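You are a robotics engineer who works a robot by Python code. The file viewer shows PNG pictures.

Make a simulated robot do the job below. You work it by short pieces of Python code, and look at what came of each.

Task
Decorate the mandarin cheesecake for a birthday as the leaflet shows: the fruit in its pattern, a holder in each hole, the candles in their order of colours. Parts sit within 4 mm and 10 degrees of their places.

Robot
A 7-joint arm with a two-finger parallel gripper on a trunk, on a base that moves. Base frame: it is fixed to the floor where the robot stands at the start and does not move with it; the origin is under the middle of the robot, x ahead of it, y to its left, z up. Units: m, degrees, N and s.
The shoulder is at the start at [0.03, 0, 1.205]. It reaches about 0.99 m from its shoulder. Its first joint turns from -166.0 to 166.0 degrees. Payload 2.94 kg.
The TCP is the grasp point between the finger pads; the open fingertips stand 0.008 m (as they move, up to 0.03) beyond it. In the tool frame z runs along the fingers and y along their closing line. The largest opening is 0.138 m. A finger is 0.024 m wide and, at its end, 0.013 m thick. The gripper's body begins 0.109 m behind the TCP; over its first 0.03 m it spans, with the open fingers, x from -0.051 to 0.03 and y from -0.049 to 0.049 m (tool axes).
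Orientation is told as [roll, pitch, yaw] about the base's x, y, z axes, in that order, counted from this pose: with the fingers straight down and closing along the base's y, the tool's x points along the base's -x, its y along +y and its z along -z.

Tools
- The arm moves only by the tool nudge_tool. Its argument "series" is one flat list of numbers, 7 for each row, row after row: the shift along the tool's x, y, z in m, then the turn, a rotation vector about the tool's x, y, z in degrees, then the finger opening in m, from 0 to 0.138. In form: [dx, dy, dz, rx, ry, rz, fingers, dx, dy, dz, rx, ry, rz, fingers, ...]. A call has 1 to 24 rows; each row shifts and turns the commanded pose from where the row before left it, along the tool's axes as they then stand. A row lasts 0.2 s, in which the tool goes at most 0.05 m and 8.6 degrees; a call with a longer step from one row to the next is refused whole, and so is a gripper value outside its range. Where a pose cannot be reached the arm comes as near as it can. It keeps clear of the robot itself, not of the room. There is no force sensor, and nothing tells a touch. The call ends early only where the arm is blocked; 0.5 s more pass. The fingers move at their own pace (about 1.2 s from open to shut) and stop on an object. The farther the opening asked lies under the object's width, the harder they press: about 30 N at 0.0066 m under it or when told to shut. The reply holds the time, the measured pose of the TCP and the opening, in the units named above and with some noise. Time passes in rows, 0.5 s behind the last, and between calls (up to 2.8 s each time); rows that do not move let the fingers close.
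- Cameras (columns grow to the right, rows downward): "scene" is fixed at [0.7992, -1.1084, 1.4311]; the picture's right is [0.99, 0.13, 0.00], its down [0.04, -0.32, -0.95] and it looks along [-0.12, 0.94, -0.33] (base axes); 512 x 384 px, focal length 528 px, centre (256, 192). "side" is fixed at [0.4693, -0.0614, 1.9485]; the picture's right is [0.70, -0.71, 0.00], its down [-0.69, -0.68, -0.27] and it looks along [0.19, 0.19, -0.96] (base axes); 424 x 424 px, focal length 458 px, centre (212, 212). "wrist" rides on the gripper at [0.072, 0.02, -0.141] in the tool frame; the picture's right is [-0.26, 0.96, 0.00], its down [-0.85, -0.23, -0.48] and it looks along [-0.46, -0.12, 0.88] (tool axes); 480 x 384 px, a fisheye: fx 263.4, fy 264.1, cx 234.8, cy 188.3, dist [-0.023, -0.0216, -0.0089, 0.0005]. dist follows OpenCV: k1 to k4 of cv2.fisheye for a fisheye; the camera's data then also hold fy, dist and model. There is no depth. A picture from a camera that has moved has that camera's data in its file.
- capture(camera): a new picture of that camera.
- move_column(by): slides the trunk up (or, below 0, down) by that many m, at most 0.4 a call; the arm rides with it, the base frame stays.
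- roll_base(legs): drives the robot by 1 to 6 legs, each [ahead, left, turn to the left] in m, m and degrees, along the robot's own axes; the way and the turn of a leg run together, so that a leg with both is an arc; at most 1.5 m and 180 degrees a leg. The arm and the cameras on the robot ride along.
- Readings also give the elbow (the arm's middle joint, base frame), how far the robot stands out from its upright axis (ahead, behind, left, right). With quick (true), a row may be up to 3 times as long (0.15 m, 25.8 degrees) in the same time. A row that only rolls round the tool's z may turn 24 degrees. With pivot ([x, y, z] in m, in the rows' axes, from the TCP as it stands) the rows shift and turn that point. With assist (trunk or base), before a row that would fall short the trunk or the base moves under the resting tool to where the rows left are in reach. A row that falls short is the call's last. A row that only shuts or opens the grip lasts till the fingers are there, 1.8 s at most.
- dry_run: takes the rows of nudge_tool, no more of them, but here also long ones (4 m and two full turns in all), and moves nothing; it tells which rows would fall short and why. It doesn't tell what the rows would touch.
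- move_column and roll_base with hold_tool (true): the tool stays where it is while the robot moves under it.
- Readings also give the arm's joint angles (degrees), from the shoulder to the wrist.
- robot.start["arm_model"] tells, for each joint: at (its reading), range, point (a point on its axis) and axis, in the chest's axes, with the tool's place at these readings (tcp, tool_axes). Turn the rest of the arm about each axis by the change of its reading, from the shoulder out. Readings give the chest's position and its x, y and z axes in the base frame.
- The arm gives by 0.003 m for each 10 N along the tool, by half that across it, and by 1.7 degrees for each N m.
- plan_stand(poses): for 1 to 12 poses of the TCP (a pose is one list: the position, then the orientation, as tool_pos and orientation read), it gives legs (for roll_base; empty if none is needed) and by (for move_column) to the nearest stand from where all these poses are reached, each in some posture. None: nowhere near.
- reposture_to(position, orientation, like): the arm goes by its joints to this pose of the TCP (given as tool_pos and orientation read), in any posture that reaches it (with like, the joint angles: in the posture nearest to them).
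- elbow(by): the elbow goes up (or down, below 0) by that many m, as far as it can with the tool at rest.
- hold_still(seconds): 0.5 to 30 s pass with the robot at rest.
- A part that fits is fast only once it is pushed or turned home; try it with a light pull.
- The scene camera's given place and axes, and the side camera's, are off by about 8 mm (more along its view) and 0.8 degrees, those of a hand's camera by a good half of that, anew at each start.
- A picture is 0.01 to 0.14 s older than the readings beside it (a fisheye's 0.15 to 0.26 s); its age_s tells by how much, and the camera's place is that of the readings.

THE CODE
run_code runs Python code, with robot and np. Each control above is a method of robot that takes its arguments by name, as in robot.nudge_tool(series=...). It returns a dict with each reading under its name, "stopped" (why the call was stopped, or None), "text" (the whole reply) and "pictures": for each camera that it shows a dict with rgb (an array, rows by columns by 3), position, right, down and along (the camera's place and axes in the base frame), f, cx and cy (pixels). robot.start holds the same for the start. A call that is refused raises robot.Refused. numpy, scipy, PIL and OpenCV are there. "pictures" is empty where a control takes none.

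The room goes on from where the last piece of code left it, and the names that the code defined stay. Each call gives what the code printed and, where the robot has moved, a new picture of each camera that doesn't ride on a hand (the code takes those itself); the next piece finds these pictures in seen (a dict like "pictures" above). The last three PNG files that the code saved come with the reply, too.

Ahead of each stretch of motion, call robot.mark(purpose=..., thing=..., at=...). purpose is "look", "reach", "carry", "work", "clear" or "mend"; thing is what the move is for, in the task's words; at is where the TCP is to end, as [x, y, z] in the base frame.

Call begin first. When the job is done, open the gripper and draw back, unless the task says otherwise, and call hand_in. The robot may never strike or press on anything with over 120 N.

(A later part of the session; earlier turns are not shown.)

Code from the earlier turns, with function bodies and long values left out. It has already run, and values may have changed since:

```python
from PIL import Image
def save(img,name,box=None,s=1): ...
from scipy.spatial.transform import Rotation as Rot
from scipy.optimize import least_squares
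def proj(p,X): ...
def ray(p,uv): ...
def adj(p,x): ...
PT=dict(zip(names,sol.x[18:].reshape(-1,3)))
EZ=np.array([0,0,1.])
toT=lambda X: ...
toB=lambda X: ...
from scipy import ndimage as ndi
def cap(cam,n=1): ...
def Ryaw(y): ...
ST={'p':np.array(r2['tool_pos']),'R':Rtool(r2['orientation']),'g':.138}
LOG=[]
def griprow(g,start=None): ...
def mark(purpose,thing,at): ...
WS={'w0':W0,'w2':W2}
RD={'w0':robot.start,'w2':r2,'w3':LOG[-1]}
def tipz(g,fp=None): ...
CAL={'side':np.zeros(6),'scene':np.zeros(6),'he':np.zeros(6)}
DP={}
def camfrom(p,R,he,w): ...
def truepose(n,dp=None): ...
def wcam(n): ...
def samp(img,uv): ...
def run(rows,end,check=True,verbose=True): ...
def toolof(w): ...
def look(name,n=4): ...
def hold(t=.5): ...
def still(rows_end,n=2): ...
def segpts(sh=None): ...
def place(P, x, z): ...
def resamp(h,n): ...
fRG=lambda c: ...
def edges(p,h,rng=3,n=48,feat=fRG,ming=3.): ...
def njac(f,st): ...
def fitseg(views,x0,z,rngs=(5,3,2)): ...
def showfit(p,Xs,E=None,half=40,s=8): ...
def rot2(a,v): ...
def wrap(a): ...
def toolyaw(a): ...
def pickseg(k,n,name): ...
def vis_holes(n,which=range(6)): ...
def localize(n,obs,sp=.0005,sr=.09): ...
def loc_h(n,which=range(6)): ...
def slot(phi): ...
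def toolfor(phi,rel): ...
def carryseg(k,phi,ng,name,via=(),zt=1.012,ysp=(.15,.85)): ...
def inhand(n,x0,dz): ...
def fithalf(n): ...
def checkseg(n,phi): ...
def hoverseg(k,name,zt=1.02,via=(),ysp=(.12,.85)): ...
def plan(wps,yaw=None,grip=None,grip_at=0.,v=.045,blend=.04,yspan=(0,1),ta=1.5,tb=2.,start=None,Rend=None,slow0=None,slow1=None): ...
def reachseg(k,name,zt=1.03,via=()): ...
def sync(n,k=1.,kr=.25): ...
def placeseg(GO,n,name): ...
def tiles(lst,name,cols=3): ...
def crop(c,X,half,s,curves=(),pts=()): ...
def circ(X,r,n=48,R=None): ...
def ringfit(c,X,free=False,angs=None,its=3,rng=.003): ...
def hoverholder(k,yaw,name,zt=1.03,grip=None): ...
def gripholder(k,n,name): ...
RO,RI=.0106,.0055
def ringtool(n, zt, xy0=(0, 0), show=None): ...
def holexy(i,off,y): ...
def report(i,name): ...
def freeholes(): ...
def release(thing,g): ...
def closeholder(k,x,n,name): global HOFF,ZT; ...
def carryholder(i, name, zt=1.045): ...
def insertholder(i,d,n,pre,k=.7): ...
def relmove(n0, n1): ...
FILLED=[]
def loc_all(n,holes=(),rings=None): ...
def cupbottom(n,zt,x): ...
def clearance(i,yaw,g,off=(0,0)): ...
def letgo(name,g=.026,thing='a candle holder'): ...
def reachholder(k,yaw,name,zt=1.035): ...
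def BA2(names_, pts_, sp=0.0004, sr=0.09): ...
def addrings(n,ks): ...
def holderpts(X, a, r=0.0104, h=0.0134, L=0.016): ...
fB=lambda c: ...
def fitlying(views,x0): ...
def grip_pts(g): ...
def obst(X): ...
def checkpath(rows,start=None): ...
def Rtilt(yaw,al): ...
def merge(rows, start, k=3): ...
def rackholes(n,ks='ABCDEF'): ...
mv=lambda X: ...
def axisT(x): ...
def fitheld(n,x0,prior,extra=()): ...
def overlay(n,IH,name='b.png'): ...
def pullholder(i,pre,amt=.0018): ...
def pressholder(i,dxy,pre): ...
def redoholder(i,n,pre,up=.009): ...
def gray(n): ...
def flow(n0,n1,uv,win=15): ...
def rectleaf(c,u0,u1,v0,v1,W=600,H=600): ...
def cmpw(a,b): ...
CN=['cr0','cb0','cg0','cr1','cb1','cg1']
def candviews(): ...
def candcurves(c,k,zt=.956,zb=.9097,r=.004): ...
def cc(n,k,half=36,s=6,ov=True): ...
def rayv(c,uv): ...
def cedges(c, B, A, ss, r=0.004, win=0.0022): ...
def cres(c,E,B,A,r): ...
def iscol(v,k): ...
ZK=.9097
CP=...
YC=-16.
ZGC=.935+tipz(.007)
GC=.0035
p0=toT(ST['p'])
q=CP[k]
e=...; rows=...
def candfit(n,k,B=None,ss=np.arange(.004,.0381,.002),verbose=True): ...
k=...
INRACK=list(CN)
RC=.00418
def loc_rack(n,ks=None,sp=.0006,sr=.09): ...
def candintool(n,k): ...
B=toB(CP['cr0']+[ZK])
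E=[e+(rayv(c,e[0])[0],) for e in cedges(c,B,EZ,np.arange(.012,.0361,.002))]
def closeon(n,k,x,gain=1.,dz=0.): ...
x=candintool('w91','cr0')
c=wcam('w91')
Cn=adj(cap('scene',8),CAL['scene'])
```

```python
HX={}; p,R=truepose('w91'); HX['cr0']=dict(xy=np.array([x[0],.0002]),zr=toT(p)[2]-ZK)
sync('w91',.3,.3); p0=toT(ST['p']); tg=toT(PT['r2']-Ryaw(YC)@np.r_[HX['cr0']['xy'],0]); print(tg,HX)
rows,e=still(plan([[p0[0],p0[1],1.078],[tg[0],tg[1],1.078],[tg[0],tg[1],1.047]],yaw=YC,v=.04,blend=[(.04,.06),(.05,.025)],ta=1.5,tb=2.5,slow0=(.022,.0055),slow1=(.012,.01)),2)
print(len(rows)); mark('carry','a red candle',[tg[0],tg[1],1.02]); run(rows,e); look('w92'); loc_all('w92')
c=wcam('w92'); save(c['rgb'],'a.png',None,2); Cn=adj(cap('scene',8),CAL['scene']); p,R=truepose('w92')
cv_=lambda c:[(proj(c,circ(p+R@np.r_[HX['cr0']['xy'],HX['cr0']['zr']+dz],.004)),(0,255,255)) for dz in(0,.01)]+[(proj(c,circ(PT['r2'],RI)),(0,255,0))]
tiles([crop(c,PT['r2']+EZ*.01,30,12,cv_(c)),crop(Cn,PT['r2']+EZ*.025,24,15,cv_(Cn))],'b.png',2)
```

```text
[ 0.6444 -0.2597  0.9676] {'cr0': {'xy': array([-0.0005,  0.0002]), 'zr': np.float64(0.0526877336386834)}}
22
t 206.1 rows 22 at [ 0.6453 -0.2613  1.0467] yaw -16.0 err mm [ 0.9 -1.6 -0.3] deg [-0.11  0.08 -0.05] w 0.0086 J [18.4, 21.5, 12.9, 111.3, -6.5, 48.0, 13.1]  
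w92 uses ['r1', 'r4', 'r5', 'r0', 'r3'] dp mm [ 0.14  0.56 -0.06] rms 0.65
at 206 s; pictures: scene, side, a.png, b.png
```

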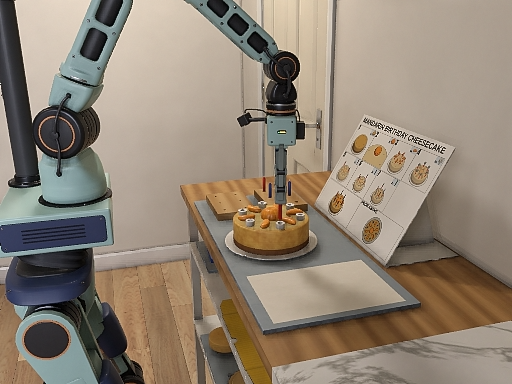

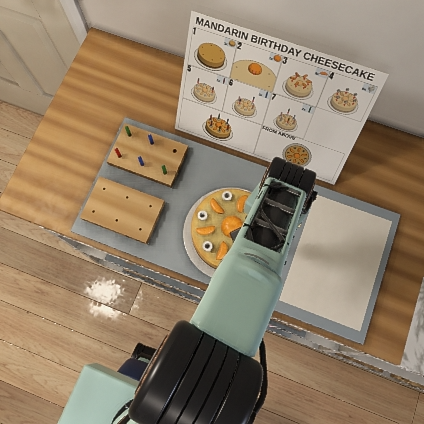

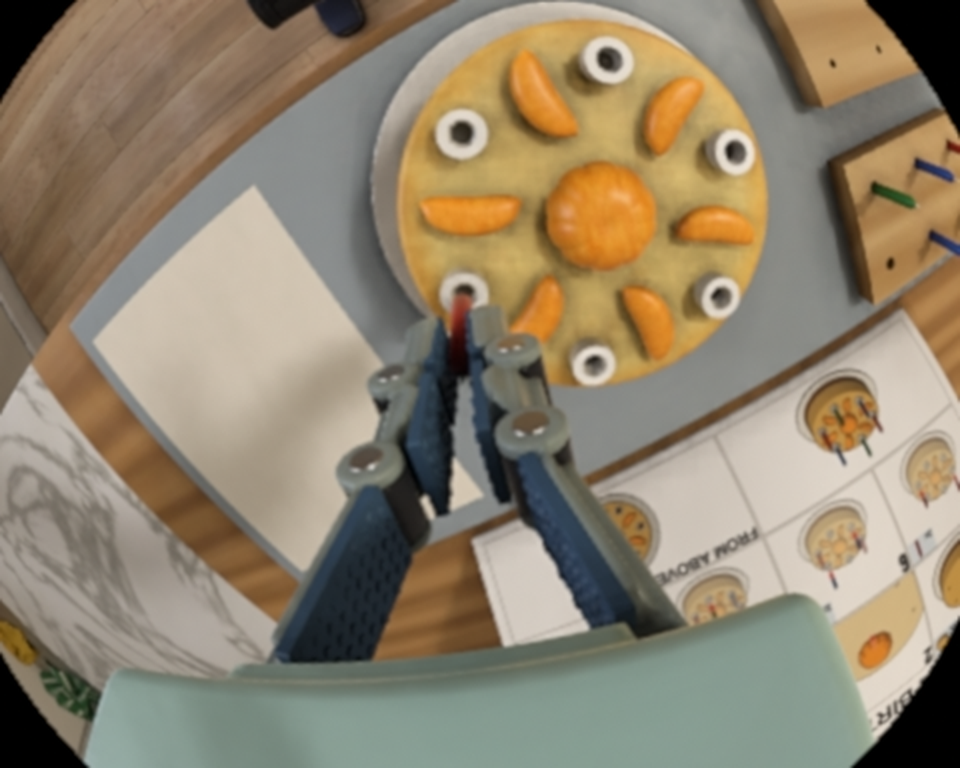

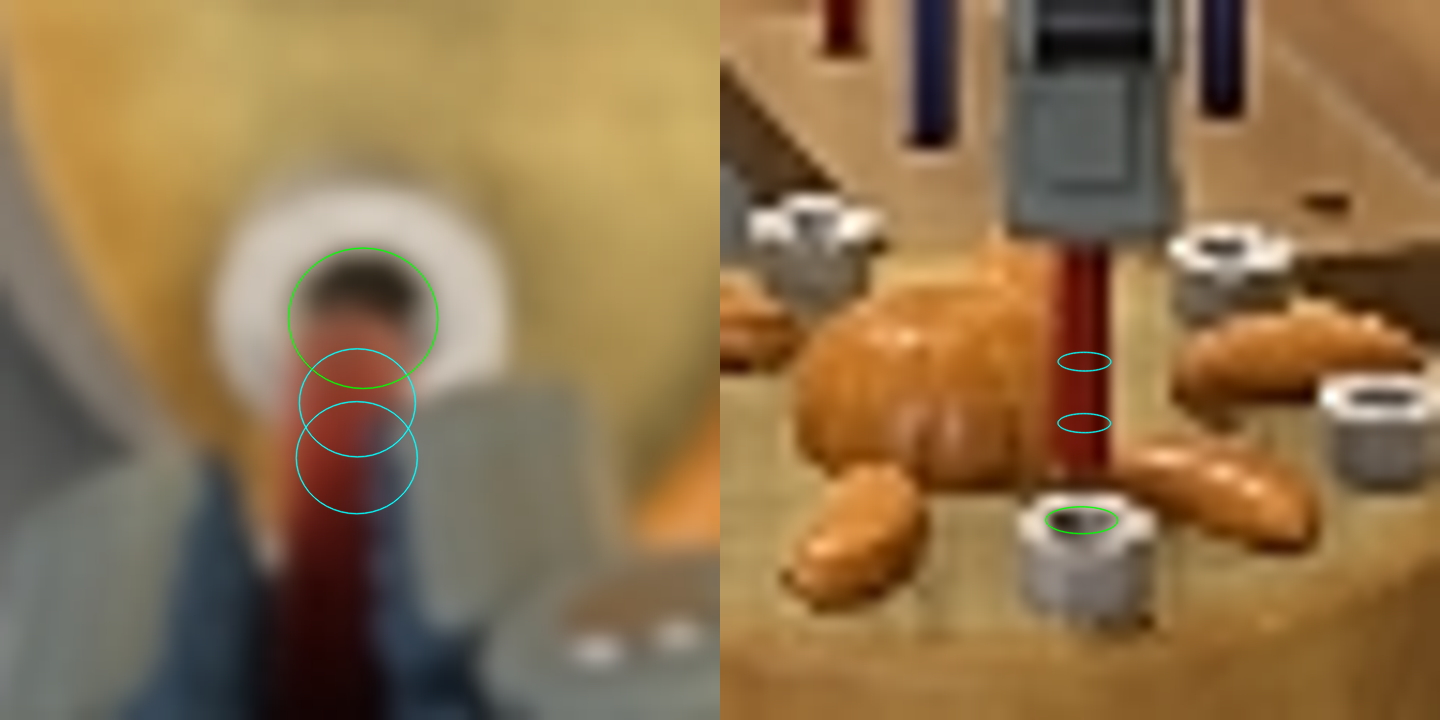

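```python
def heldfit(n,k,xy0,zb0,show=True):
    # lower end of the held candle in tool axes from the wrist picture: y from the sides, and the end's outline
    c=wcam(n); p,R=truepose(n); A=-R[:,2]; xy=np.array(xy0,float)
    for it in range(2):
        B=p+R@np.r_[xy,zb0]; E=cedges(c,B,A,np.arange(.001,.036,.001)); E=[e+(ray(c,e[0])[0],) for e in E]
        r=cres(c,E,B,A,0); sd=np.array([e[1] for e in E]); s=np.array([e[2] for e in E])
        if it==0: print([(int(a*1e3),b,round(x*1e3,2)) for a,b,x in zip(s,sd,r)])
    return E
zb=HX['cr0']['zr']+.017; E=heldfit('w92','cr0',HX['cr0']['xy'],zb)
c=wcam('w92'); p,R=truepose('w92'); B=p+R@np.r_[HX['cr0']['xy'],zb]; print(toT(B),toT(PT['r2']),toT(np.cross(B-c['position'],-R[:,2])))
Cn=adj(cap('scene',16),CAL['scene'])
E2=[e+(ray(Cn,e[0])[0],) for e in cedges(Cn,B,-R[:,2],np.arange(.002,.036,.002),win=.003)]; print([(int(e[2]*1e3),e[1],round(x*1e3,2)) for e,x in zip(E2,cres(Cn,E2,B,-R[:,2],0))]); print(toT(np.cross(B-Cn['position'],EZ)))
cv_=lambda c:[(proj(c,circ(B,.0042)),(0,255,255)),(proj(c,circ(PT['r2'],RI)),(0,255,0)),(proj(c,circ(PT['r2'],RO)),(0,255,0))]
tiles([crop(c,PT['r2'],18,20,cv_(c),[(np.array([e[0] for e in E]),(255,255,0))]),crop(Cn,PT['r2']+EZ*.01,12,30,cv_(Cn),[(np.array([e[0] for e in E2]),(255,255,0))]),crop(c,PT['r2'],18,20),crop(Cn,PT['r2']+EZ*.01,12,30)],'b.png',2)
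```

```text
[(1, np.int64(-1), np.float64(-3.87)), (1, np.int64(1), np.float64(4.27)), (2, np.int64(-1), np.float64(-3.59)), (2, np.int64(1), np.float64(4.28)), (3, np.int64(-1), np.float64(-3.33)), (3, np.int64(1), np.float64(4.27)), (4, np.int64(-1), np.float64(-3.06)), (4, np.int64(1), np.float64(4.24)), (5, np.int64(-1), np.float64(-2.9)), (5, np.int64(1), np.float64(4.19)), (6, np.int64(-1), np.float64(-2.81)), (6, np.int64(1), np.float64(4.1)), (7, np.int64(-1), np.float64(-2.75)), (7, np.int64(1), np.float64(4.0)), (8, np.int64(-1), np.float64(-2.73)), (8, np.int64(1), np.float64(3.91)), (9, np.int64(-1), np.float64(-2.74)), (9, np.int64(1), np.float64(3.82)), (10, np.int64(-1), np.float64(-2.71)), (10, np.int64(1), np.float64(3.79)), (11, np.int64(-1), np.float64(-2.67)), (11, np.int64(1), np.float64(3.75)), (12, np.int64(-1), np.float64(-2.62)), (12, np.int64(1), np.float64(3.72)), (13, np.int64(-1), np.float64(-2.58)), (13, np.int64(1), np.float64(3.73)), (14, np.int64(-1), np.float64(-2.57)), (14, np.int64(1), np.float64(3.75)), (15, np.int64(-1), np.float64(-2.6)), (15, np.int64(1), np.float64(3.77)), (16, np.int64(-1), np.float64(-2.67)), (16, np.int64(1), np.float64(3.78)), (17, np.int64(-1), np.float64(-2.79)), (17, np.int64(1), np.float64(3.74)), (18, np.int64(-1), np.float64(-2.92)), (18, np.int64(1), np.float64(3.71)), (19, np.int64(-1), np.float64(-3.03)), (19, np.int64(1), np.float64(3.7)), (20, np.int64(-1), np.float64(-3.1)), (20, np.int64(1), np.float64(3.7)), (21, np.int64(-1), np.float64(-3.12)), (21, np.int64(1), np.float64(3.73)), (22, np.int64(-1), np.float64(-3.15)), (22, np.int64(1), np.float64(3.76)), (23, np.int64(-1), np.float64(-3.19)), (23, np.int64(1), np.float64(3.84)), (24, np.int64(-1), np.float64(-3.22)), (24, np.int64(1), np.float64(3.89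)), (25, np.int64(-1), np.float64(-3.22)), (25, np.int64(1), np.float64(3.92)), (26, np.int64(-1), np.float64(-3.21)), (26, np.int64(1), np.float64(3.95)), (27, np.int64(-1), np.float64(-3.2)), (27, np.int64(1), np.float64(4.0)), (28, np.int64(-1), np.float64(-3.2)), (28, np.int64(1), np.float64(4.02)), (29, np.int64(-1), np.float64(-3.19)), (29, np.int64(1), np.float64(3.98)), (30, np.int64(-1), np.float64(-3.19)), (30, np.int64(1), np.float64(3.94)), (31, np.int64(-1), np.float64(-3.23)), (31, np.int64(1), np.float64(3.89)), (32, np.int64(-1), np.float64(-3.29)), (32, np.int64(1), np.float64(3.86)), (33, np.int64(-1), np.float64(-3.39)), (33, np.int64(1), np.float64(3.85)), (34, np.int64(-1), np.float64(-3.48)), (34, np.int64(1), np.float64(3.86)), (35, np.int64(-1), np.float64(-3.57)), (35, np.int64(1), np.float64(3.92))]
[ 0.6452 -0.2602  0.9767] [ 0.645  -0.2597  0.9676] [-0.0416 -0.0674  0.0002]
code122:16: RuntimeWarning: Mean of empty slice.
  ins=b[np.abs(tt-sd*(r-min(.0035,.0022/px+.0005)))<.0003].mean(0); o=np.abs(tt-sd*(r+.0022/px+.0008))<.0004; outs=b[o].mean(0)
numpy/_core/_methods.py:136: RuntimeWarning: invalid value encountered in divide
  ret = um.true_divide(
Traceback (most recent call last):
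  File "code127", line 12, in <module>
    E2=[e+(ray(Cn,e[0])[0],) for e in cedges(Cn,B,-R[:,2],np.arange(.002,.036,.002),win=.003)]; print([(int(e[2]*1e3),e[1],round(x*1e3,2)) for e,x in zip(E2,cres(Cn,E2,B,-R[:,2],0))]); print(toT(np.cross(B-Cn['position'],EZ)))
                                                                                                                                                             ~~~~^^^^^^^^^^^^^^^^^^^
  File "code122", line 25, in cres
    d=np.array([e[4] for e in E]); nrm=np.cross(d,A); nrm/=np.linalg.norm(nrm,axis=1)[:,None]
                                       ~~~~~~~~^^^^^
ValueError: incompatible dimensions for cross product
(dimension must be 2 or 3)
at 206 s; pictures: none, as the robot has not moved
```

```python
HX['cr0']['zb']=zb; HX['cr0']['xy']=np.array([-.0004,0.])
def creport(n,k,i):
    c=wcam(n); p,R=truepose(n); h=HX[k]; B=p+R@np.r_[h['xy'],h['zb']]; r=PT['r%d'%i]; d=toT(r-B)
    print('candle end to mouth mm',(d*1e3).round(2),'tilt',np.degrees(toT(R[:,2])[:2]).round(2),'tcp z %.4f'%toT(p)[2],'chest',np.array(RD[n]['chest axes'])[2][:2])
    Cn=adj(cap('scene',8),CAL['scene']); Bv=B-R[:,2]*max(0,d[2])
    cv_=lambda c:[(proj(c,circ(Bv,.0042)),(0,255,255)),(proj(c,circ(r,RI)),(0,255,0)),(proj(c,circ(r,RO)),(0,255,0))]
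    tiles([crop(c,r+EZ*.012,25,12,cv_(c)),crop(Cn,r+EZ*.015,20,15,cv_(Cn)),crop(c,r+EZ*.012,25,12),crop(Cn,r+EZ*.015,20,15)],'b.png',2); save(c['rgb'],'a.png',None,2); return d
p0=toT(ST['p']); z=toT(truepose('w92')[0])[2]; dz=(toT(PT['r2'])[2]-.005+zb)-z
run(*still(plan([[p0[0],p0[1]+.0004,p0[2]-.004],[p0[0],p0[1]+.0004,p0[2]+dz]],yaw=YC,v=.004,ta=1,tb=1,blend=.001),2)); look('w93a'); loc_all('w93a'); d=creport('w93a','cr0',2)
```

```text
t 207.6 rows 7 at [ 0.6451 -0.2604  1.0327] yaw -16.1 err mm [ 0.6 -1.1 -0.2] deg [-0.1   0.07 -0.06] w 0.0086 J [18.1, 22.7, 12.6, 112.2, -6.9, 45.9, 13.5]  
w93a uses ['r1', 'r4', 'r5', 'r0', 'r3'] dp mm [-0.46  0.51 -0.1 ] rms 0.69
candle end to mouth mm [0.96 0.15 4.94] tilt [-0.16 -0.12] tcp z 1.0324 chest [0.0001 0.    ]
at 208 s; pictures: scene, side, b.png, a.png
```

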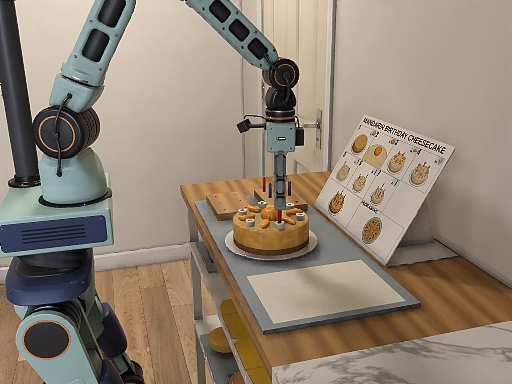

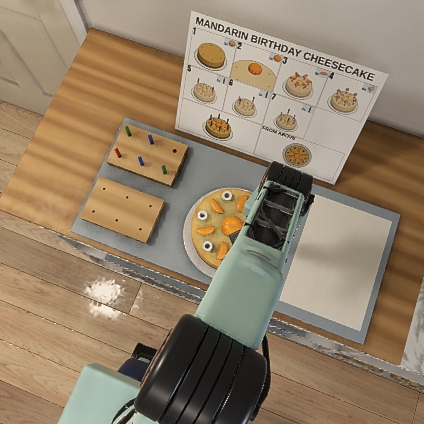

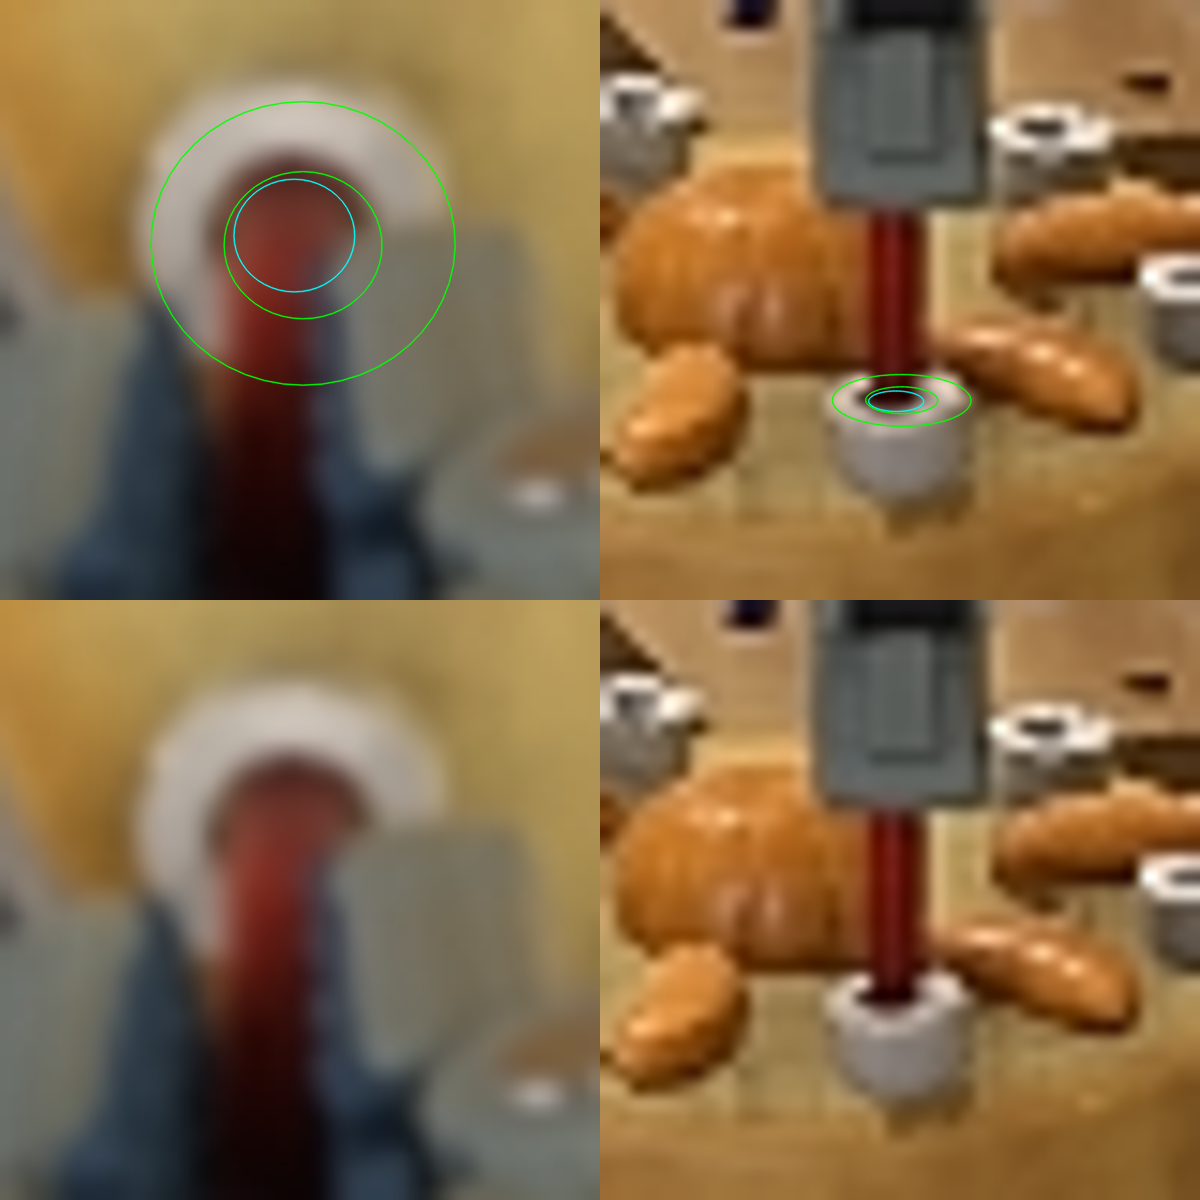

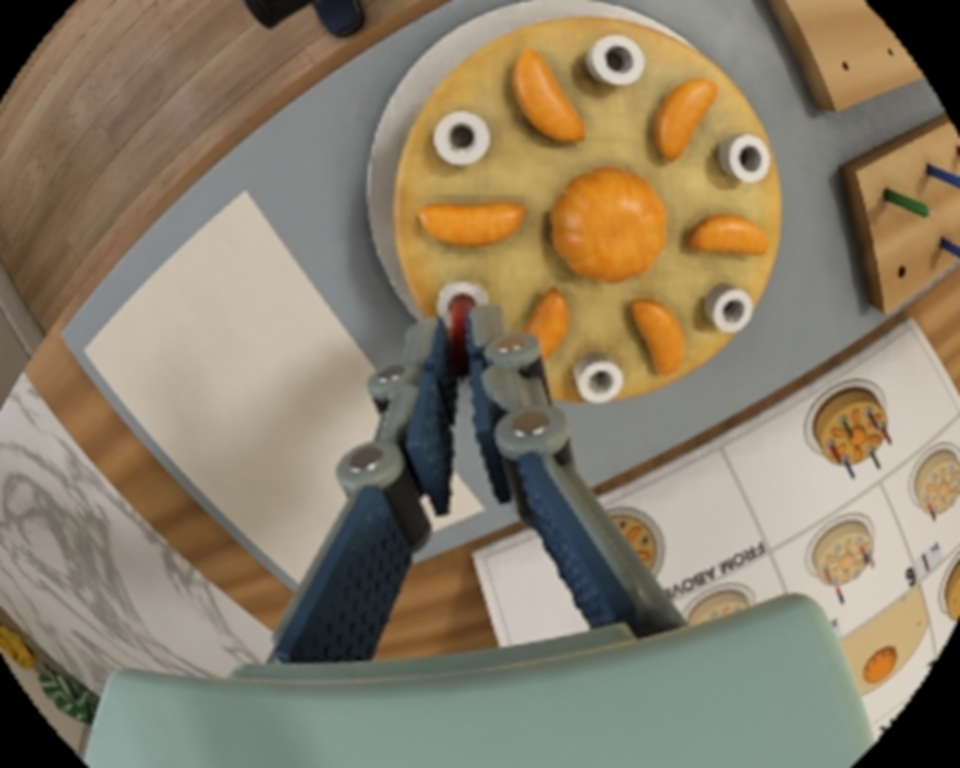

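```python
def rimfit(n,i,arc=(-100,75)):
    # rim centre from the visible outer edge on the camera's side
    c=wcam(n); X=PT['r%d'%i].copy(); p,R=truepose(n)
    for it in range(3):
        po=[]
        for a in np.radians(np.arange(arc[0],arc[1],5)):
            d=R[:,0]*np.cos(a)+R[:,1]*np.sin(a); d[2]=0; rr=np.arange(.007,.014,.00005); Pl=X+rr[:,None]*d
            b=samp(c['rgb'],proj(c,Pl)); b=np.log(b.min(1)+8); g=ndi.gaussian_filter1d(b,6,order=1,mode='nearest')
            j=np.argmin(np.where(abs(rr-RO)<.002,g,0))
            if g[j]<-.002: po.append(Pl[j,:2])
        po=np.array(po); s=least_squares(lambda y:np.r_[np.linalg.norm(po-y[:2],axis=1)-y[2],(y[2]-RO)*3]*1e3,np.r_[X[:2],RO],x_scale=.001,loss='soft_l1',f_scale=.12); X[:2]=s.x[:2]
    print(n,'rim',i,(toT(X-PT['r%d'%i])[:2]*1e3).round(2),'r %.2f'%(s.x[2]*1e3),len(po),'rms %.2f'%np.sqrt(np.mean(s.fun**2))); return X
for n in ('w92','w93a'):
    rimfit(n,2); c=wcam(n)
    for i in (0,1,3,4,5):
        q=ringfit(c,PT['r%d'%i],True); print('   ',i,(toT(q[0]-PT['r%d'%i])[:2]*1e3).round(2),round(q[1]*1e3,2),round(q[2]*1e3,2),round(q[3],2))
tiles([crop(wcam(n),PT['r2'],20,15,[(proj(wcam(n),circ(PT['r2'],RO)),(0,255,0))]) for n in ('w92','w93a')],'a.png',2)
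```

```text
w92 rim 2 [ 0.24 -0.66] r 11.08 35 rms 0.45
    0 [0.05 0.12] 10.66 5.57 0.22
    1 [ 0.35 -0.05] 10.6 5.53 0.23
    3 [-0.41  0.05] 10.57 4.72 0.27
    4 [ 0.17 -0.07] 10.61 5.5 0.24
    5 [-0.08 -0.37] 10.56 5.56 0.17
w93a rim 2 [-1.98 -0.28] r 10.69 35 rms 0.59
    0 [0.04 0.14] 10.63 5.59 0.19
    1 [ 0.32 -0.07] 10.58 5.58 0.27
    3 [-0.36  0.08] 10.57 4.6 0.32
    4 [ 0.25 -0.05] 10.57 5.58 0.2
    5 [ 0.01 -0.41] 10.58 5.63 0.17
at 208 s; pictures: a.png
```

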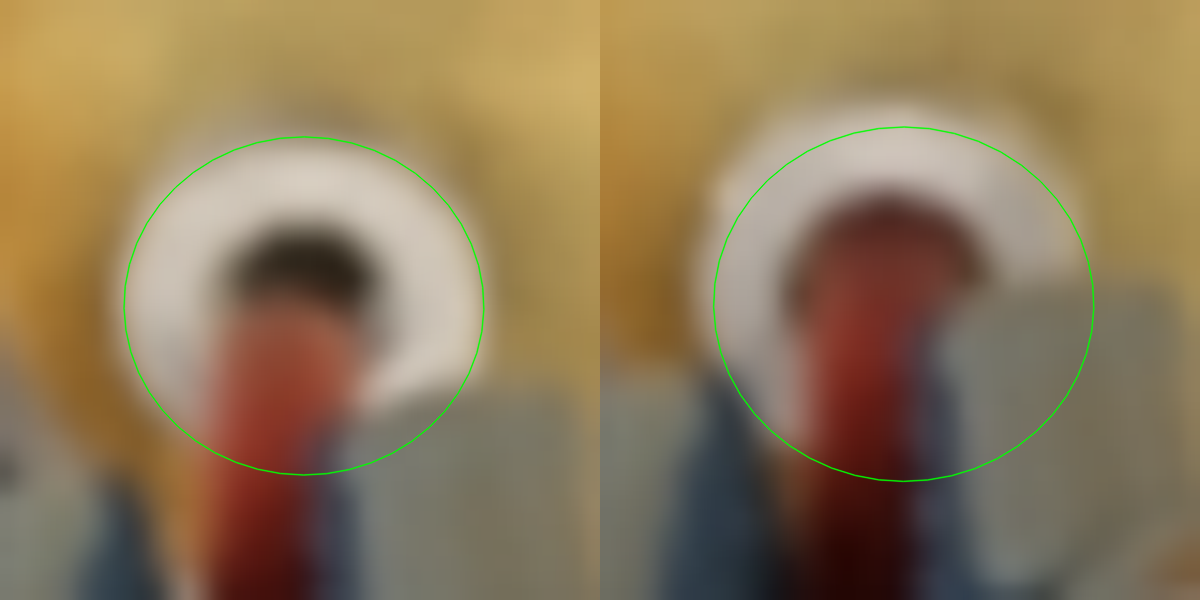

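```python
p0=toT(ST['p']); q=[p0[0]+.0013,p0[1]+.0003]; mark('work','a red candle',[q[0],q[1],1.026])
run(*still(plan([[q[0],q[1],p0[2]-.0015],[q[0],q[1],p0[2]-.0095]],yaw=YC,v=.003,ta=1,tb=1,blend=.001),2)); look('w93b',8); loc_all('w93b'); d=creport('w93b','cr0',2); rimfit('w93b',2)
print(flow('w93a','w93b',[(230,186),(186+8,190),(256,174)],9))
```

```text
t 209.1 rows 7 at [ 0.6473 -0.2597  1.0264] yaw -16.1 err mm [ 1.5 -0.7  2.9] deg [-0.12 -0.01 -0.05] w 0.0086 J [17.8, 23.8, 12.4, 112.0, -7.2, 45.0, 13.8]  
w93b uses ['r1', 'r4', 'r5', 'r0', 'r3'] dp mm [-0.11  0.02 -0.22] rms 0.65
candle end to mouth mm [-1.27  0.27 11.55] tilt [-0.09 -0.15] tcp z 1.0258 chest [-0.0007 -0.0002]
w93b rim 2 [-0.84  0.55] r 10.60 35 rms 1.02
[[-0.0475  0.0721]
 [ 0.0409 -0.0352]
 [ 0.0059 -0.1041]]
at 209 s; pictures: scene, side, b.png, a.png
```

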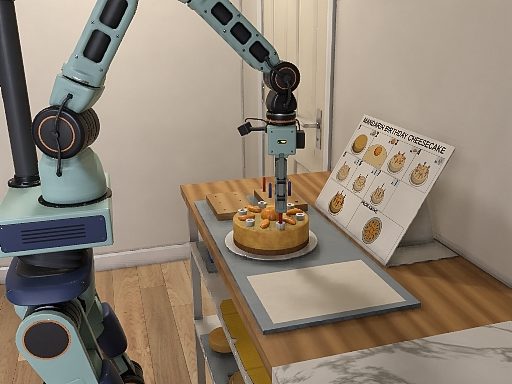

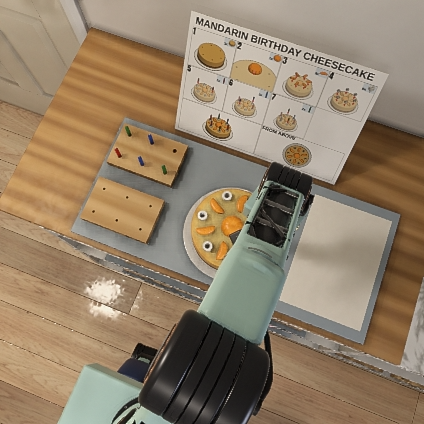

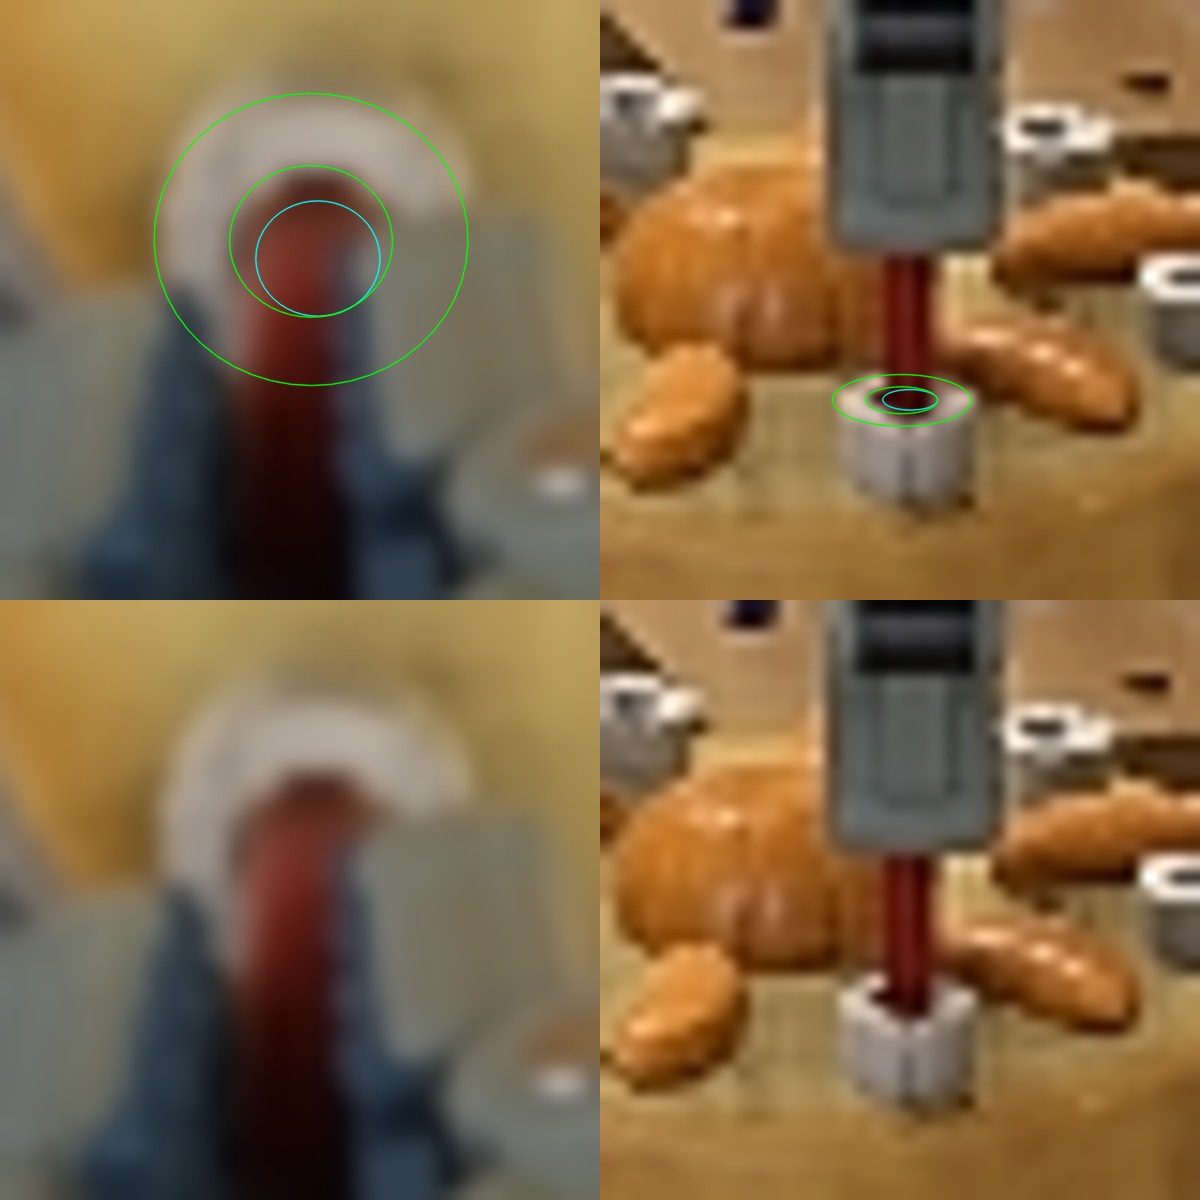

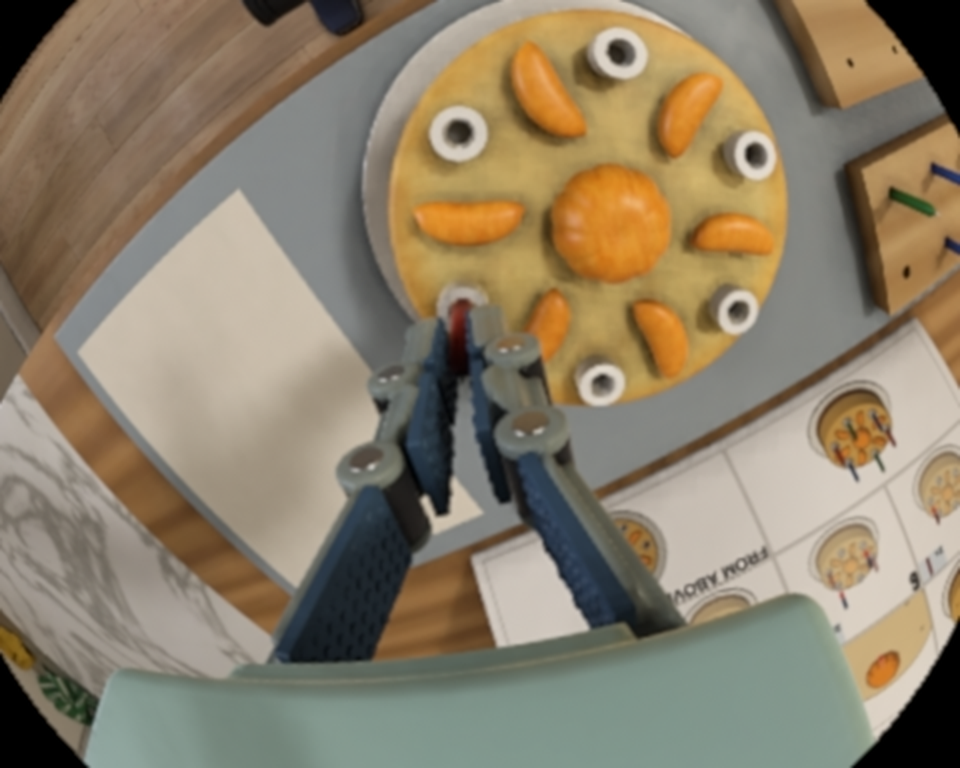

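```python
p0=toT(ST['p']); q=[p0[0]-.0008,p0[1]+.0002]; ZSC=toT(truepose('w93b')[0])[2]
rows,e=still(plan([[q[0],q[1],p0[2]-.002]],v=.002,ta=1,tb=1),1); r2_,e=still(plan([[q[0],q[1],ZSC+.002]],v=.002,ta=1,tb=1.5,start=e),2)
run(rows+r2_,e); look('w93c',8); loc_all('w93c'); d=creport('w93c','cr0',2); rimfit('w93c',2); relmove('w93b','w93c')
print(flow('w93b','w93c',[(230,186),(186+8,190),(256,174),(231,146)],9))
```

```text
t 211.2 rows 10 at [ 0.6443 -0.2605  1.0267] yaw -16.1 err mm [-0.7 -1.7 -1.1] deg [-0.1   0.12 -0.08] w 0.0086 J [18.0, 23.4, 12.4, 112.3, -7.1, 45.2, 13.6]  
w93c uses ['r1', 'r4', 'r5', 'r0', 'r3'] dp mm [ 0.85 -0.17 -0.18] rms 0.81
candle end to mouth mm [ 0.15  0.8  10.33] tilt [-0.16 -0.13] tcp z 1.0270 chest [0. 0.]
w93c rim 2 [-1.52 -0.54] r 10.60 35 rms 0.96
w93b w93c 13 shift mm [-1.19 -0.52  1.01] deg [ 0.02  0.05 -0.01] max px 1.39
[[ 0.0318 -0.0284]
 [-0.0126  0.0005]
 [-0.0005  0.0359]
 [-0.6237 -0.1823]]
at 211 s; pictures: scene, side, b.png, a.png
```

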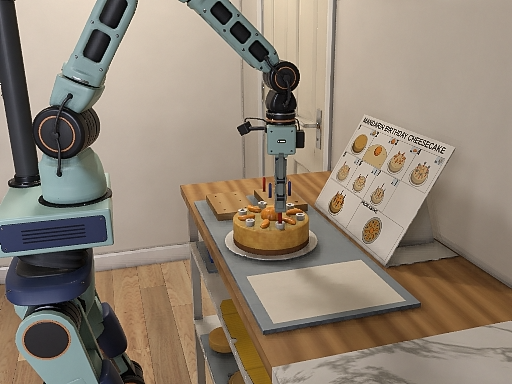

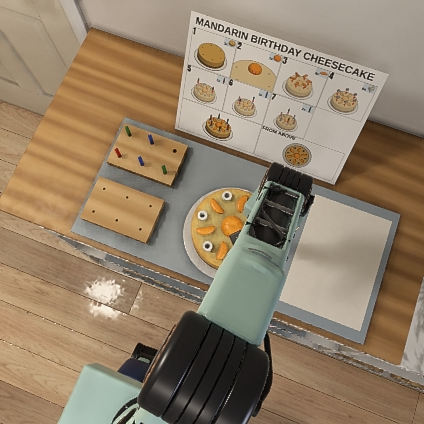

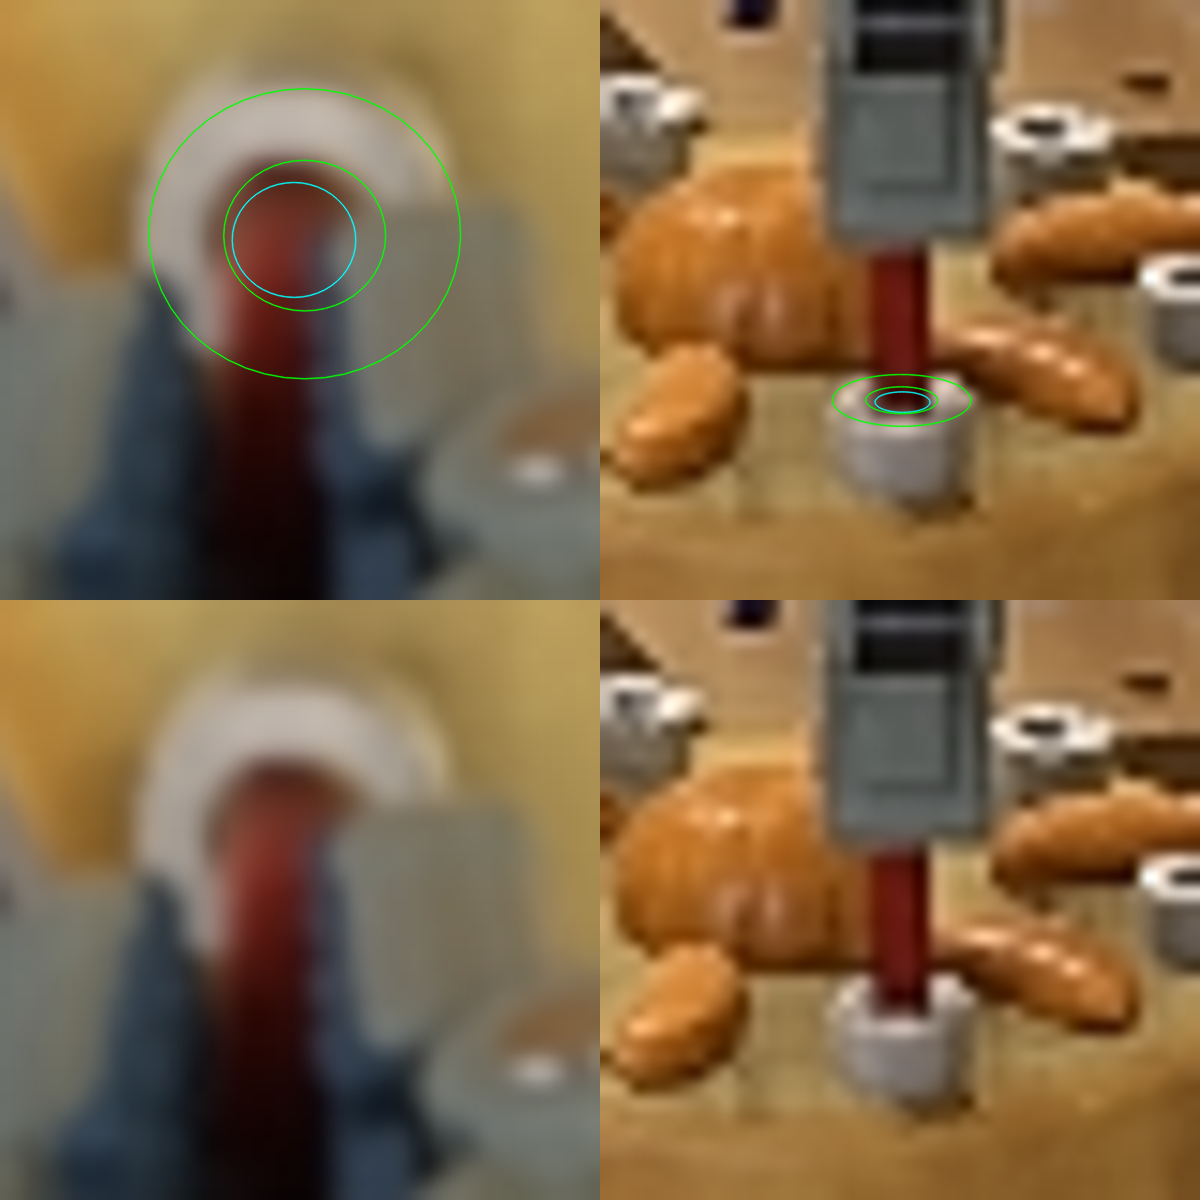

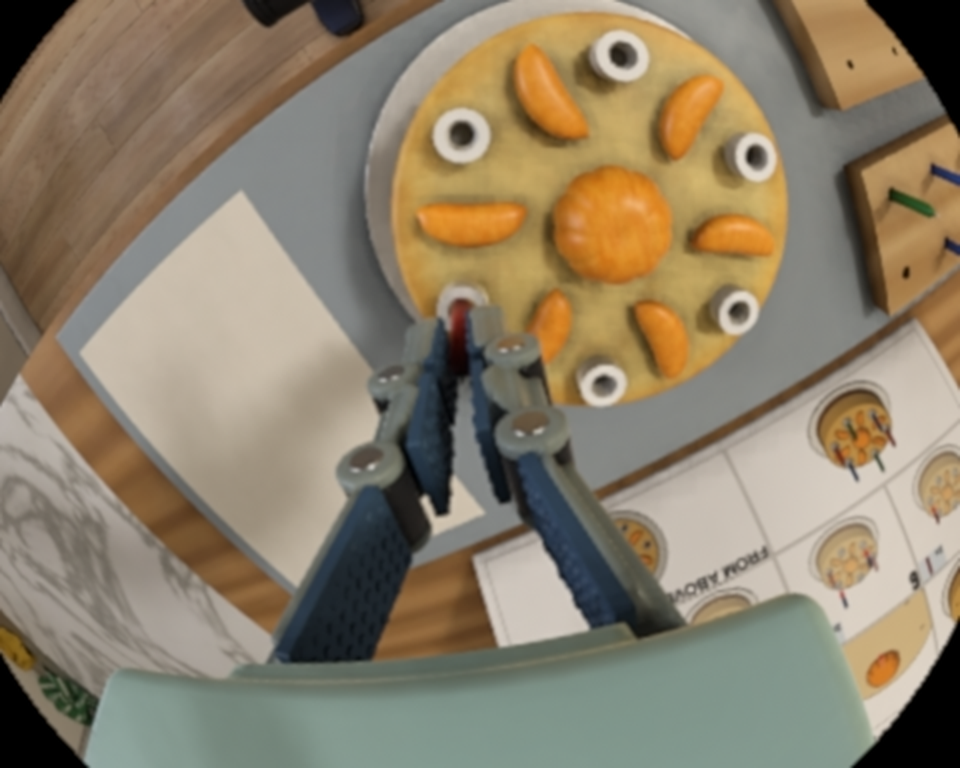

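```python
p0=toT(ST['p']); q=[p0[0]+.0002,p0[1]+.0005]; mark('mend','a red candle',[q[0],q[1],ZSC])
rows,e=plan([[q[0],q[1],ZSC+.0115+.009]],v=.007,ta=1,tb=1.5); r2_,e=plan([[q[0],q[1],ZSC+.007]],v=.005,ta=1,tb=1,start=e)
run(*still((rows+r2_,e),2)); look('w94a'); loc_all('w94a'); d=creport('w94a','cr0',2)
```

```text
t 213.3 rows 10 at [ 0.6454 -0.2588  1.0316] yaw -16.1 err mm [ 0.3 -0.5 -1.2] deg [-0.07  0.07 -0.1 ] w 0.0086 J [17.7, 23.0, 12.4, 111.9, -6.8, 45.9, 13.7]  
w94a uses ['r1', 'r4', 'r5', 'r0', 'r3'] dp mm [ 0.33  0.5  -0.27] rms 0.72
candle end to mouth mm [-0.62 -1.05  5.69] tilt [-0.13 -0.1 ] tcp z 1.0316 chest [-0.0001  0.    ]
at 213 s; pictures: scene, side, b.png, a.png
```

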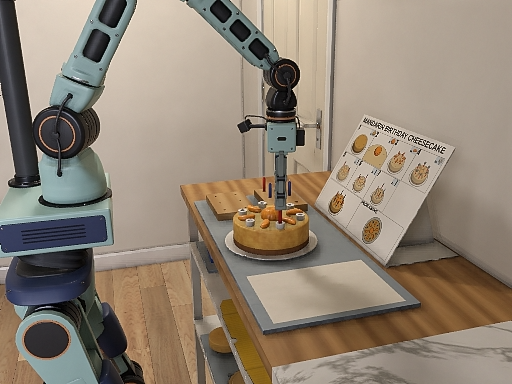

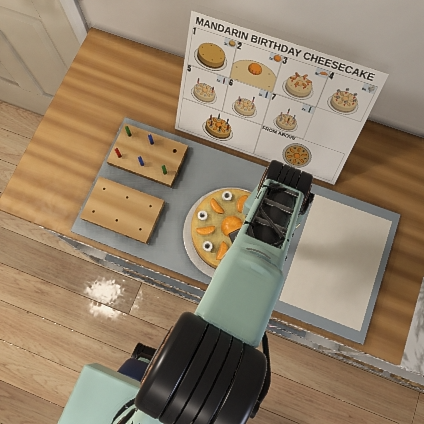

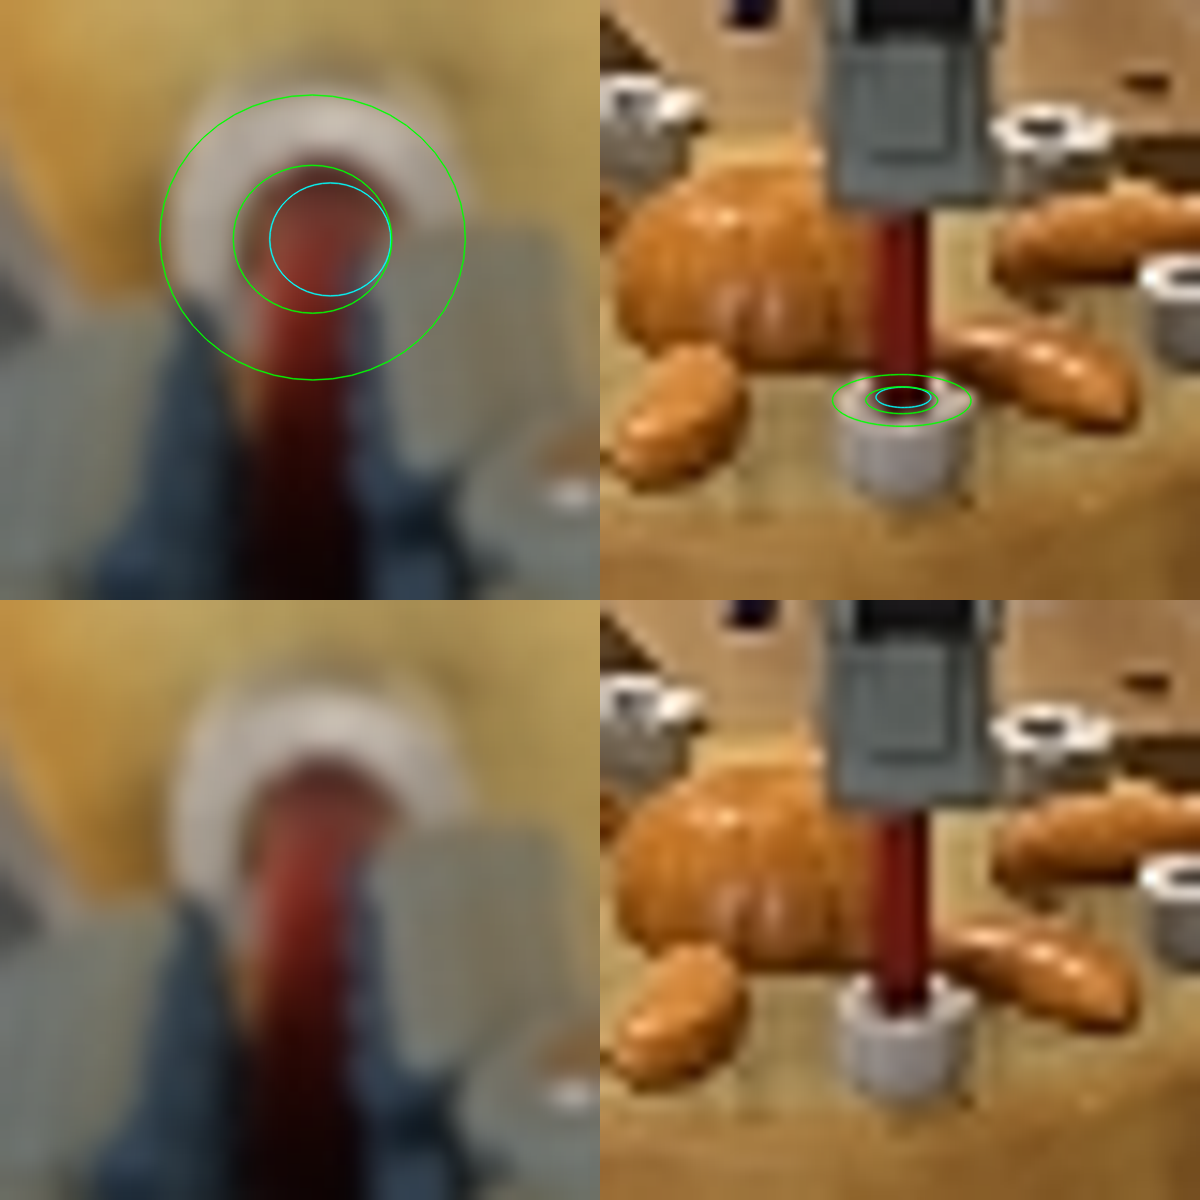

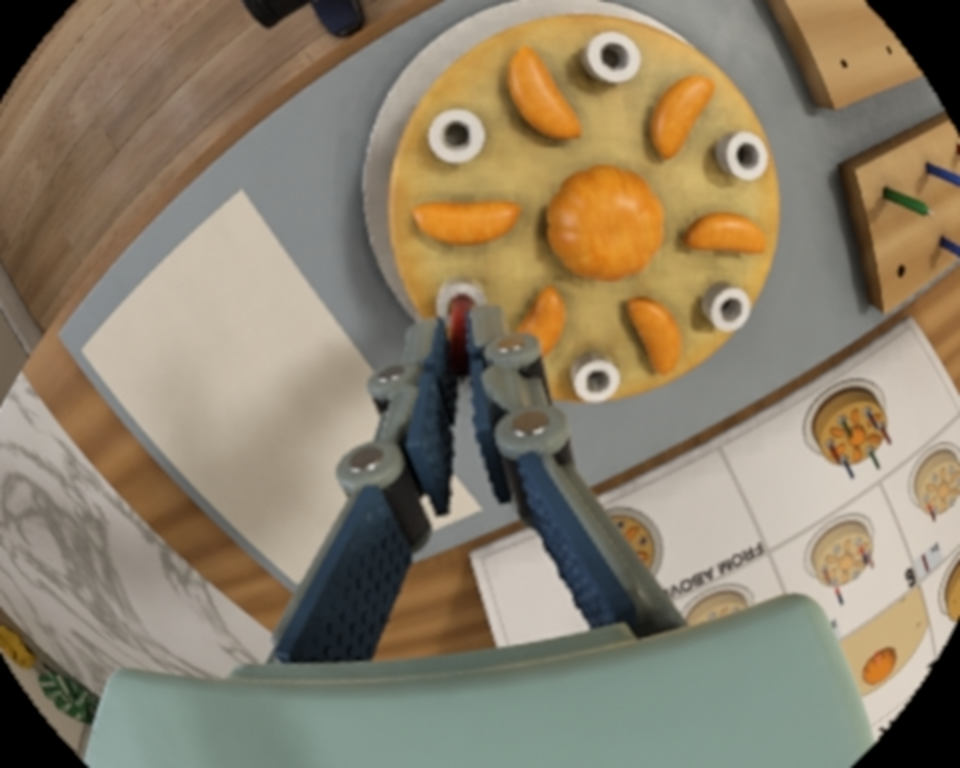

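```python
def seat(k,i,dxy,zs,name,over=.0035,thing='a red candle'):
    p0=toT(ST['p']); q=[p0[0]+dxy[0],p0[1]+dxy[1]]; mark('work',thing,[q[0],q[1],zs])
    rows,e=still(plan([[q[0],q[1],p0[2]-.002],[q[0],q[1],zs-over]],yaw=YC,v=.004,ta=1,tb=1,blend=.001),2); r2_,e=plan([[q[0],q[1],zs-.001]],v=.002,ta=1,tb=1,start=e)
    run(*still((rows+r2_,e),1)); look(name); loc_all(name); d=creport(name,k,i); return d
d=seat('cr0',2,[-.0001,-.0005],ZSC,'w94b')
assert .0105<d[2]<.0135
FILLED.append(2); release('a red candle',.026); look('w95',8); loc_all('w95'); rimfit('w95',2)
c=wcam('w95'); Cn=adj(cap('scene',8),CAL['scene']); r=PT['h2']+EZ*.0131
cv_=lambda c:[(proj(c,circ(r+EZ*.0468,.0042)),(0,255,255)),(proj(c,circ(r,RI)),(0,255,0)),(proj(c,circ(r,RO)),(0,255,0))]
tiles([crop(c,r+EZ*.02,30,12,cv_(c)),crop(Cn,r+EZ*.02,24,15,cv_(Cn))],'c.png',2)
```

```text
t 215.4 rows 10 at [ 0.6455 -0.2589  1.0255] yaw -16.0 err mm [ 0.5 -0.1  0.8] deg [-0.01  0.05 -0.04] w 0.0086 J [17.6, 23.6, 12.2, 112.2, -6.9, 45.0, 13.6]  
w94b uses ['r1', 'r4', 'r5', 'r0', 'r3'] dp mm [ 0.8  -0.11 -0.02] rms 0.65
candle end to mouth mm [-0.84 -1.07 11.75] tilt [-0.1  -0.03] tcp z 1.0255 chest [-0.0004  0.0001]
t 216.2 rows 1 at [ 0.6448 -0.2587  1.0233] yaw -16.0 err mm [-0.3  0.2 -1.4] deg [-0.    0.05 -0.05] w 0.0256 J [17.6, 23.8, 12.2, 112.4, -7.0, 44.6, 13.7]  
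w95 uses ['r4', 'r5', 'r0', 'r3'] dp mm [ 0.98 -0.15  0.19] rms 0.70
w95 rim 2 [-0.55  0.45] r 10.63 35 rms 0.81
at 216 s; pictures: scene, side, b.png, a.png, c.png
```

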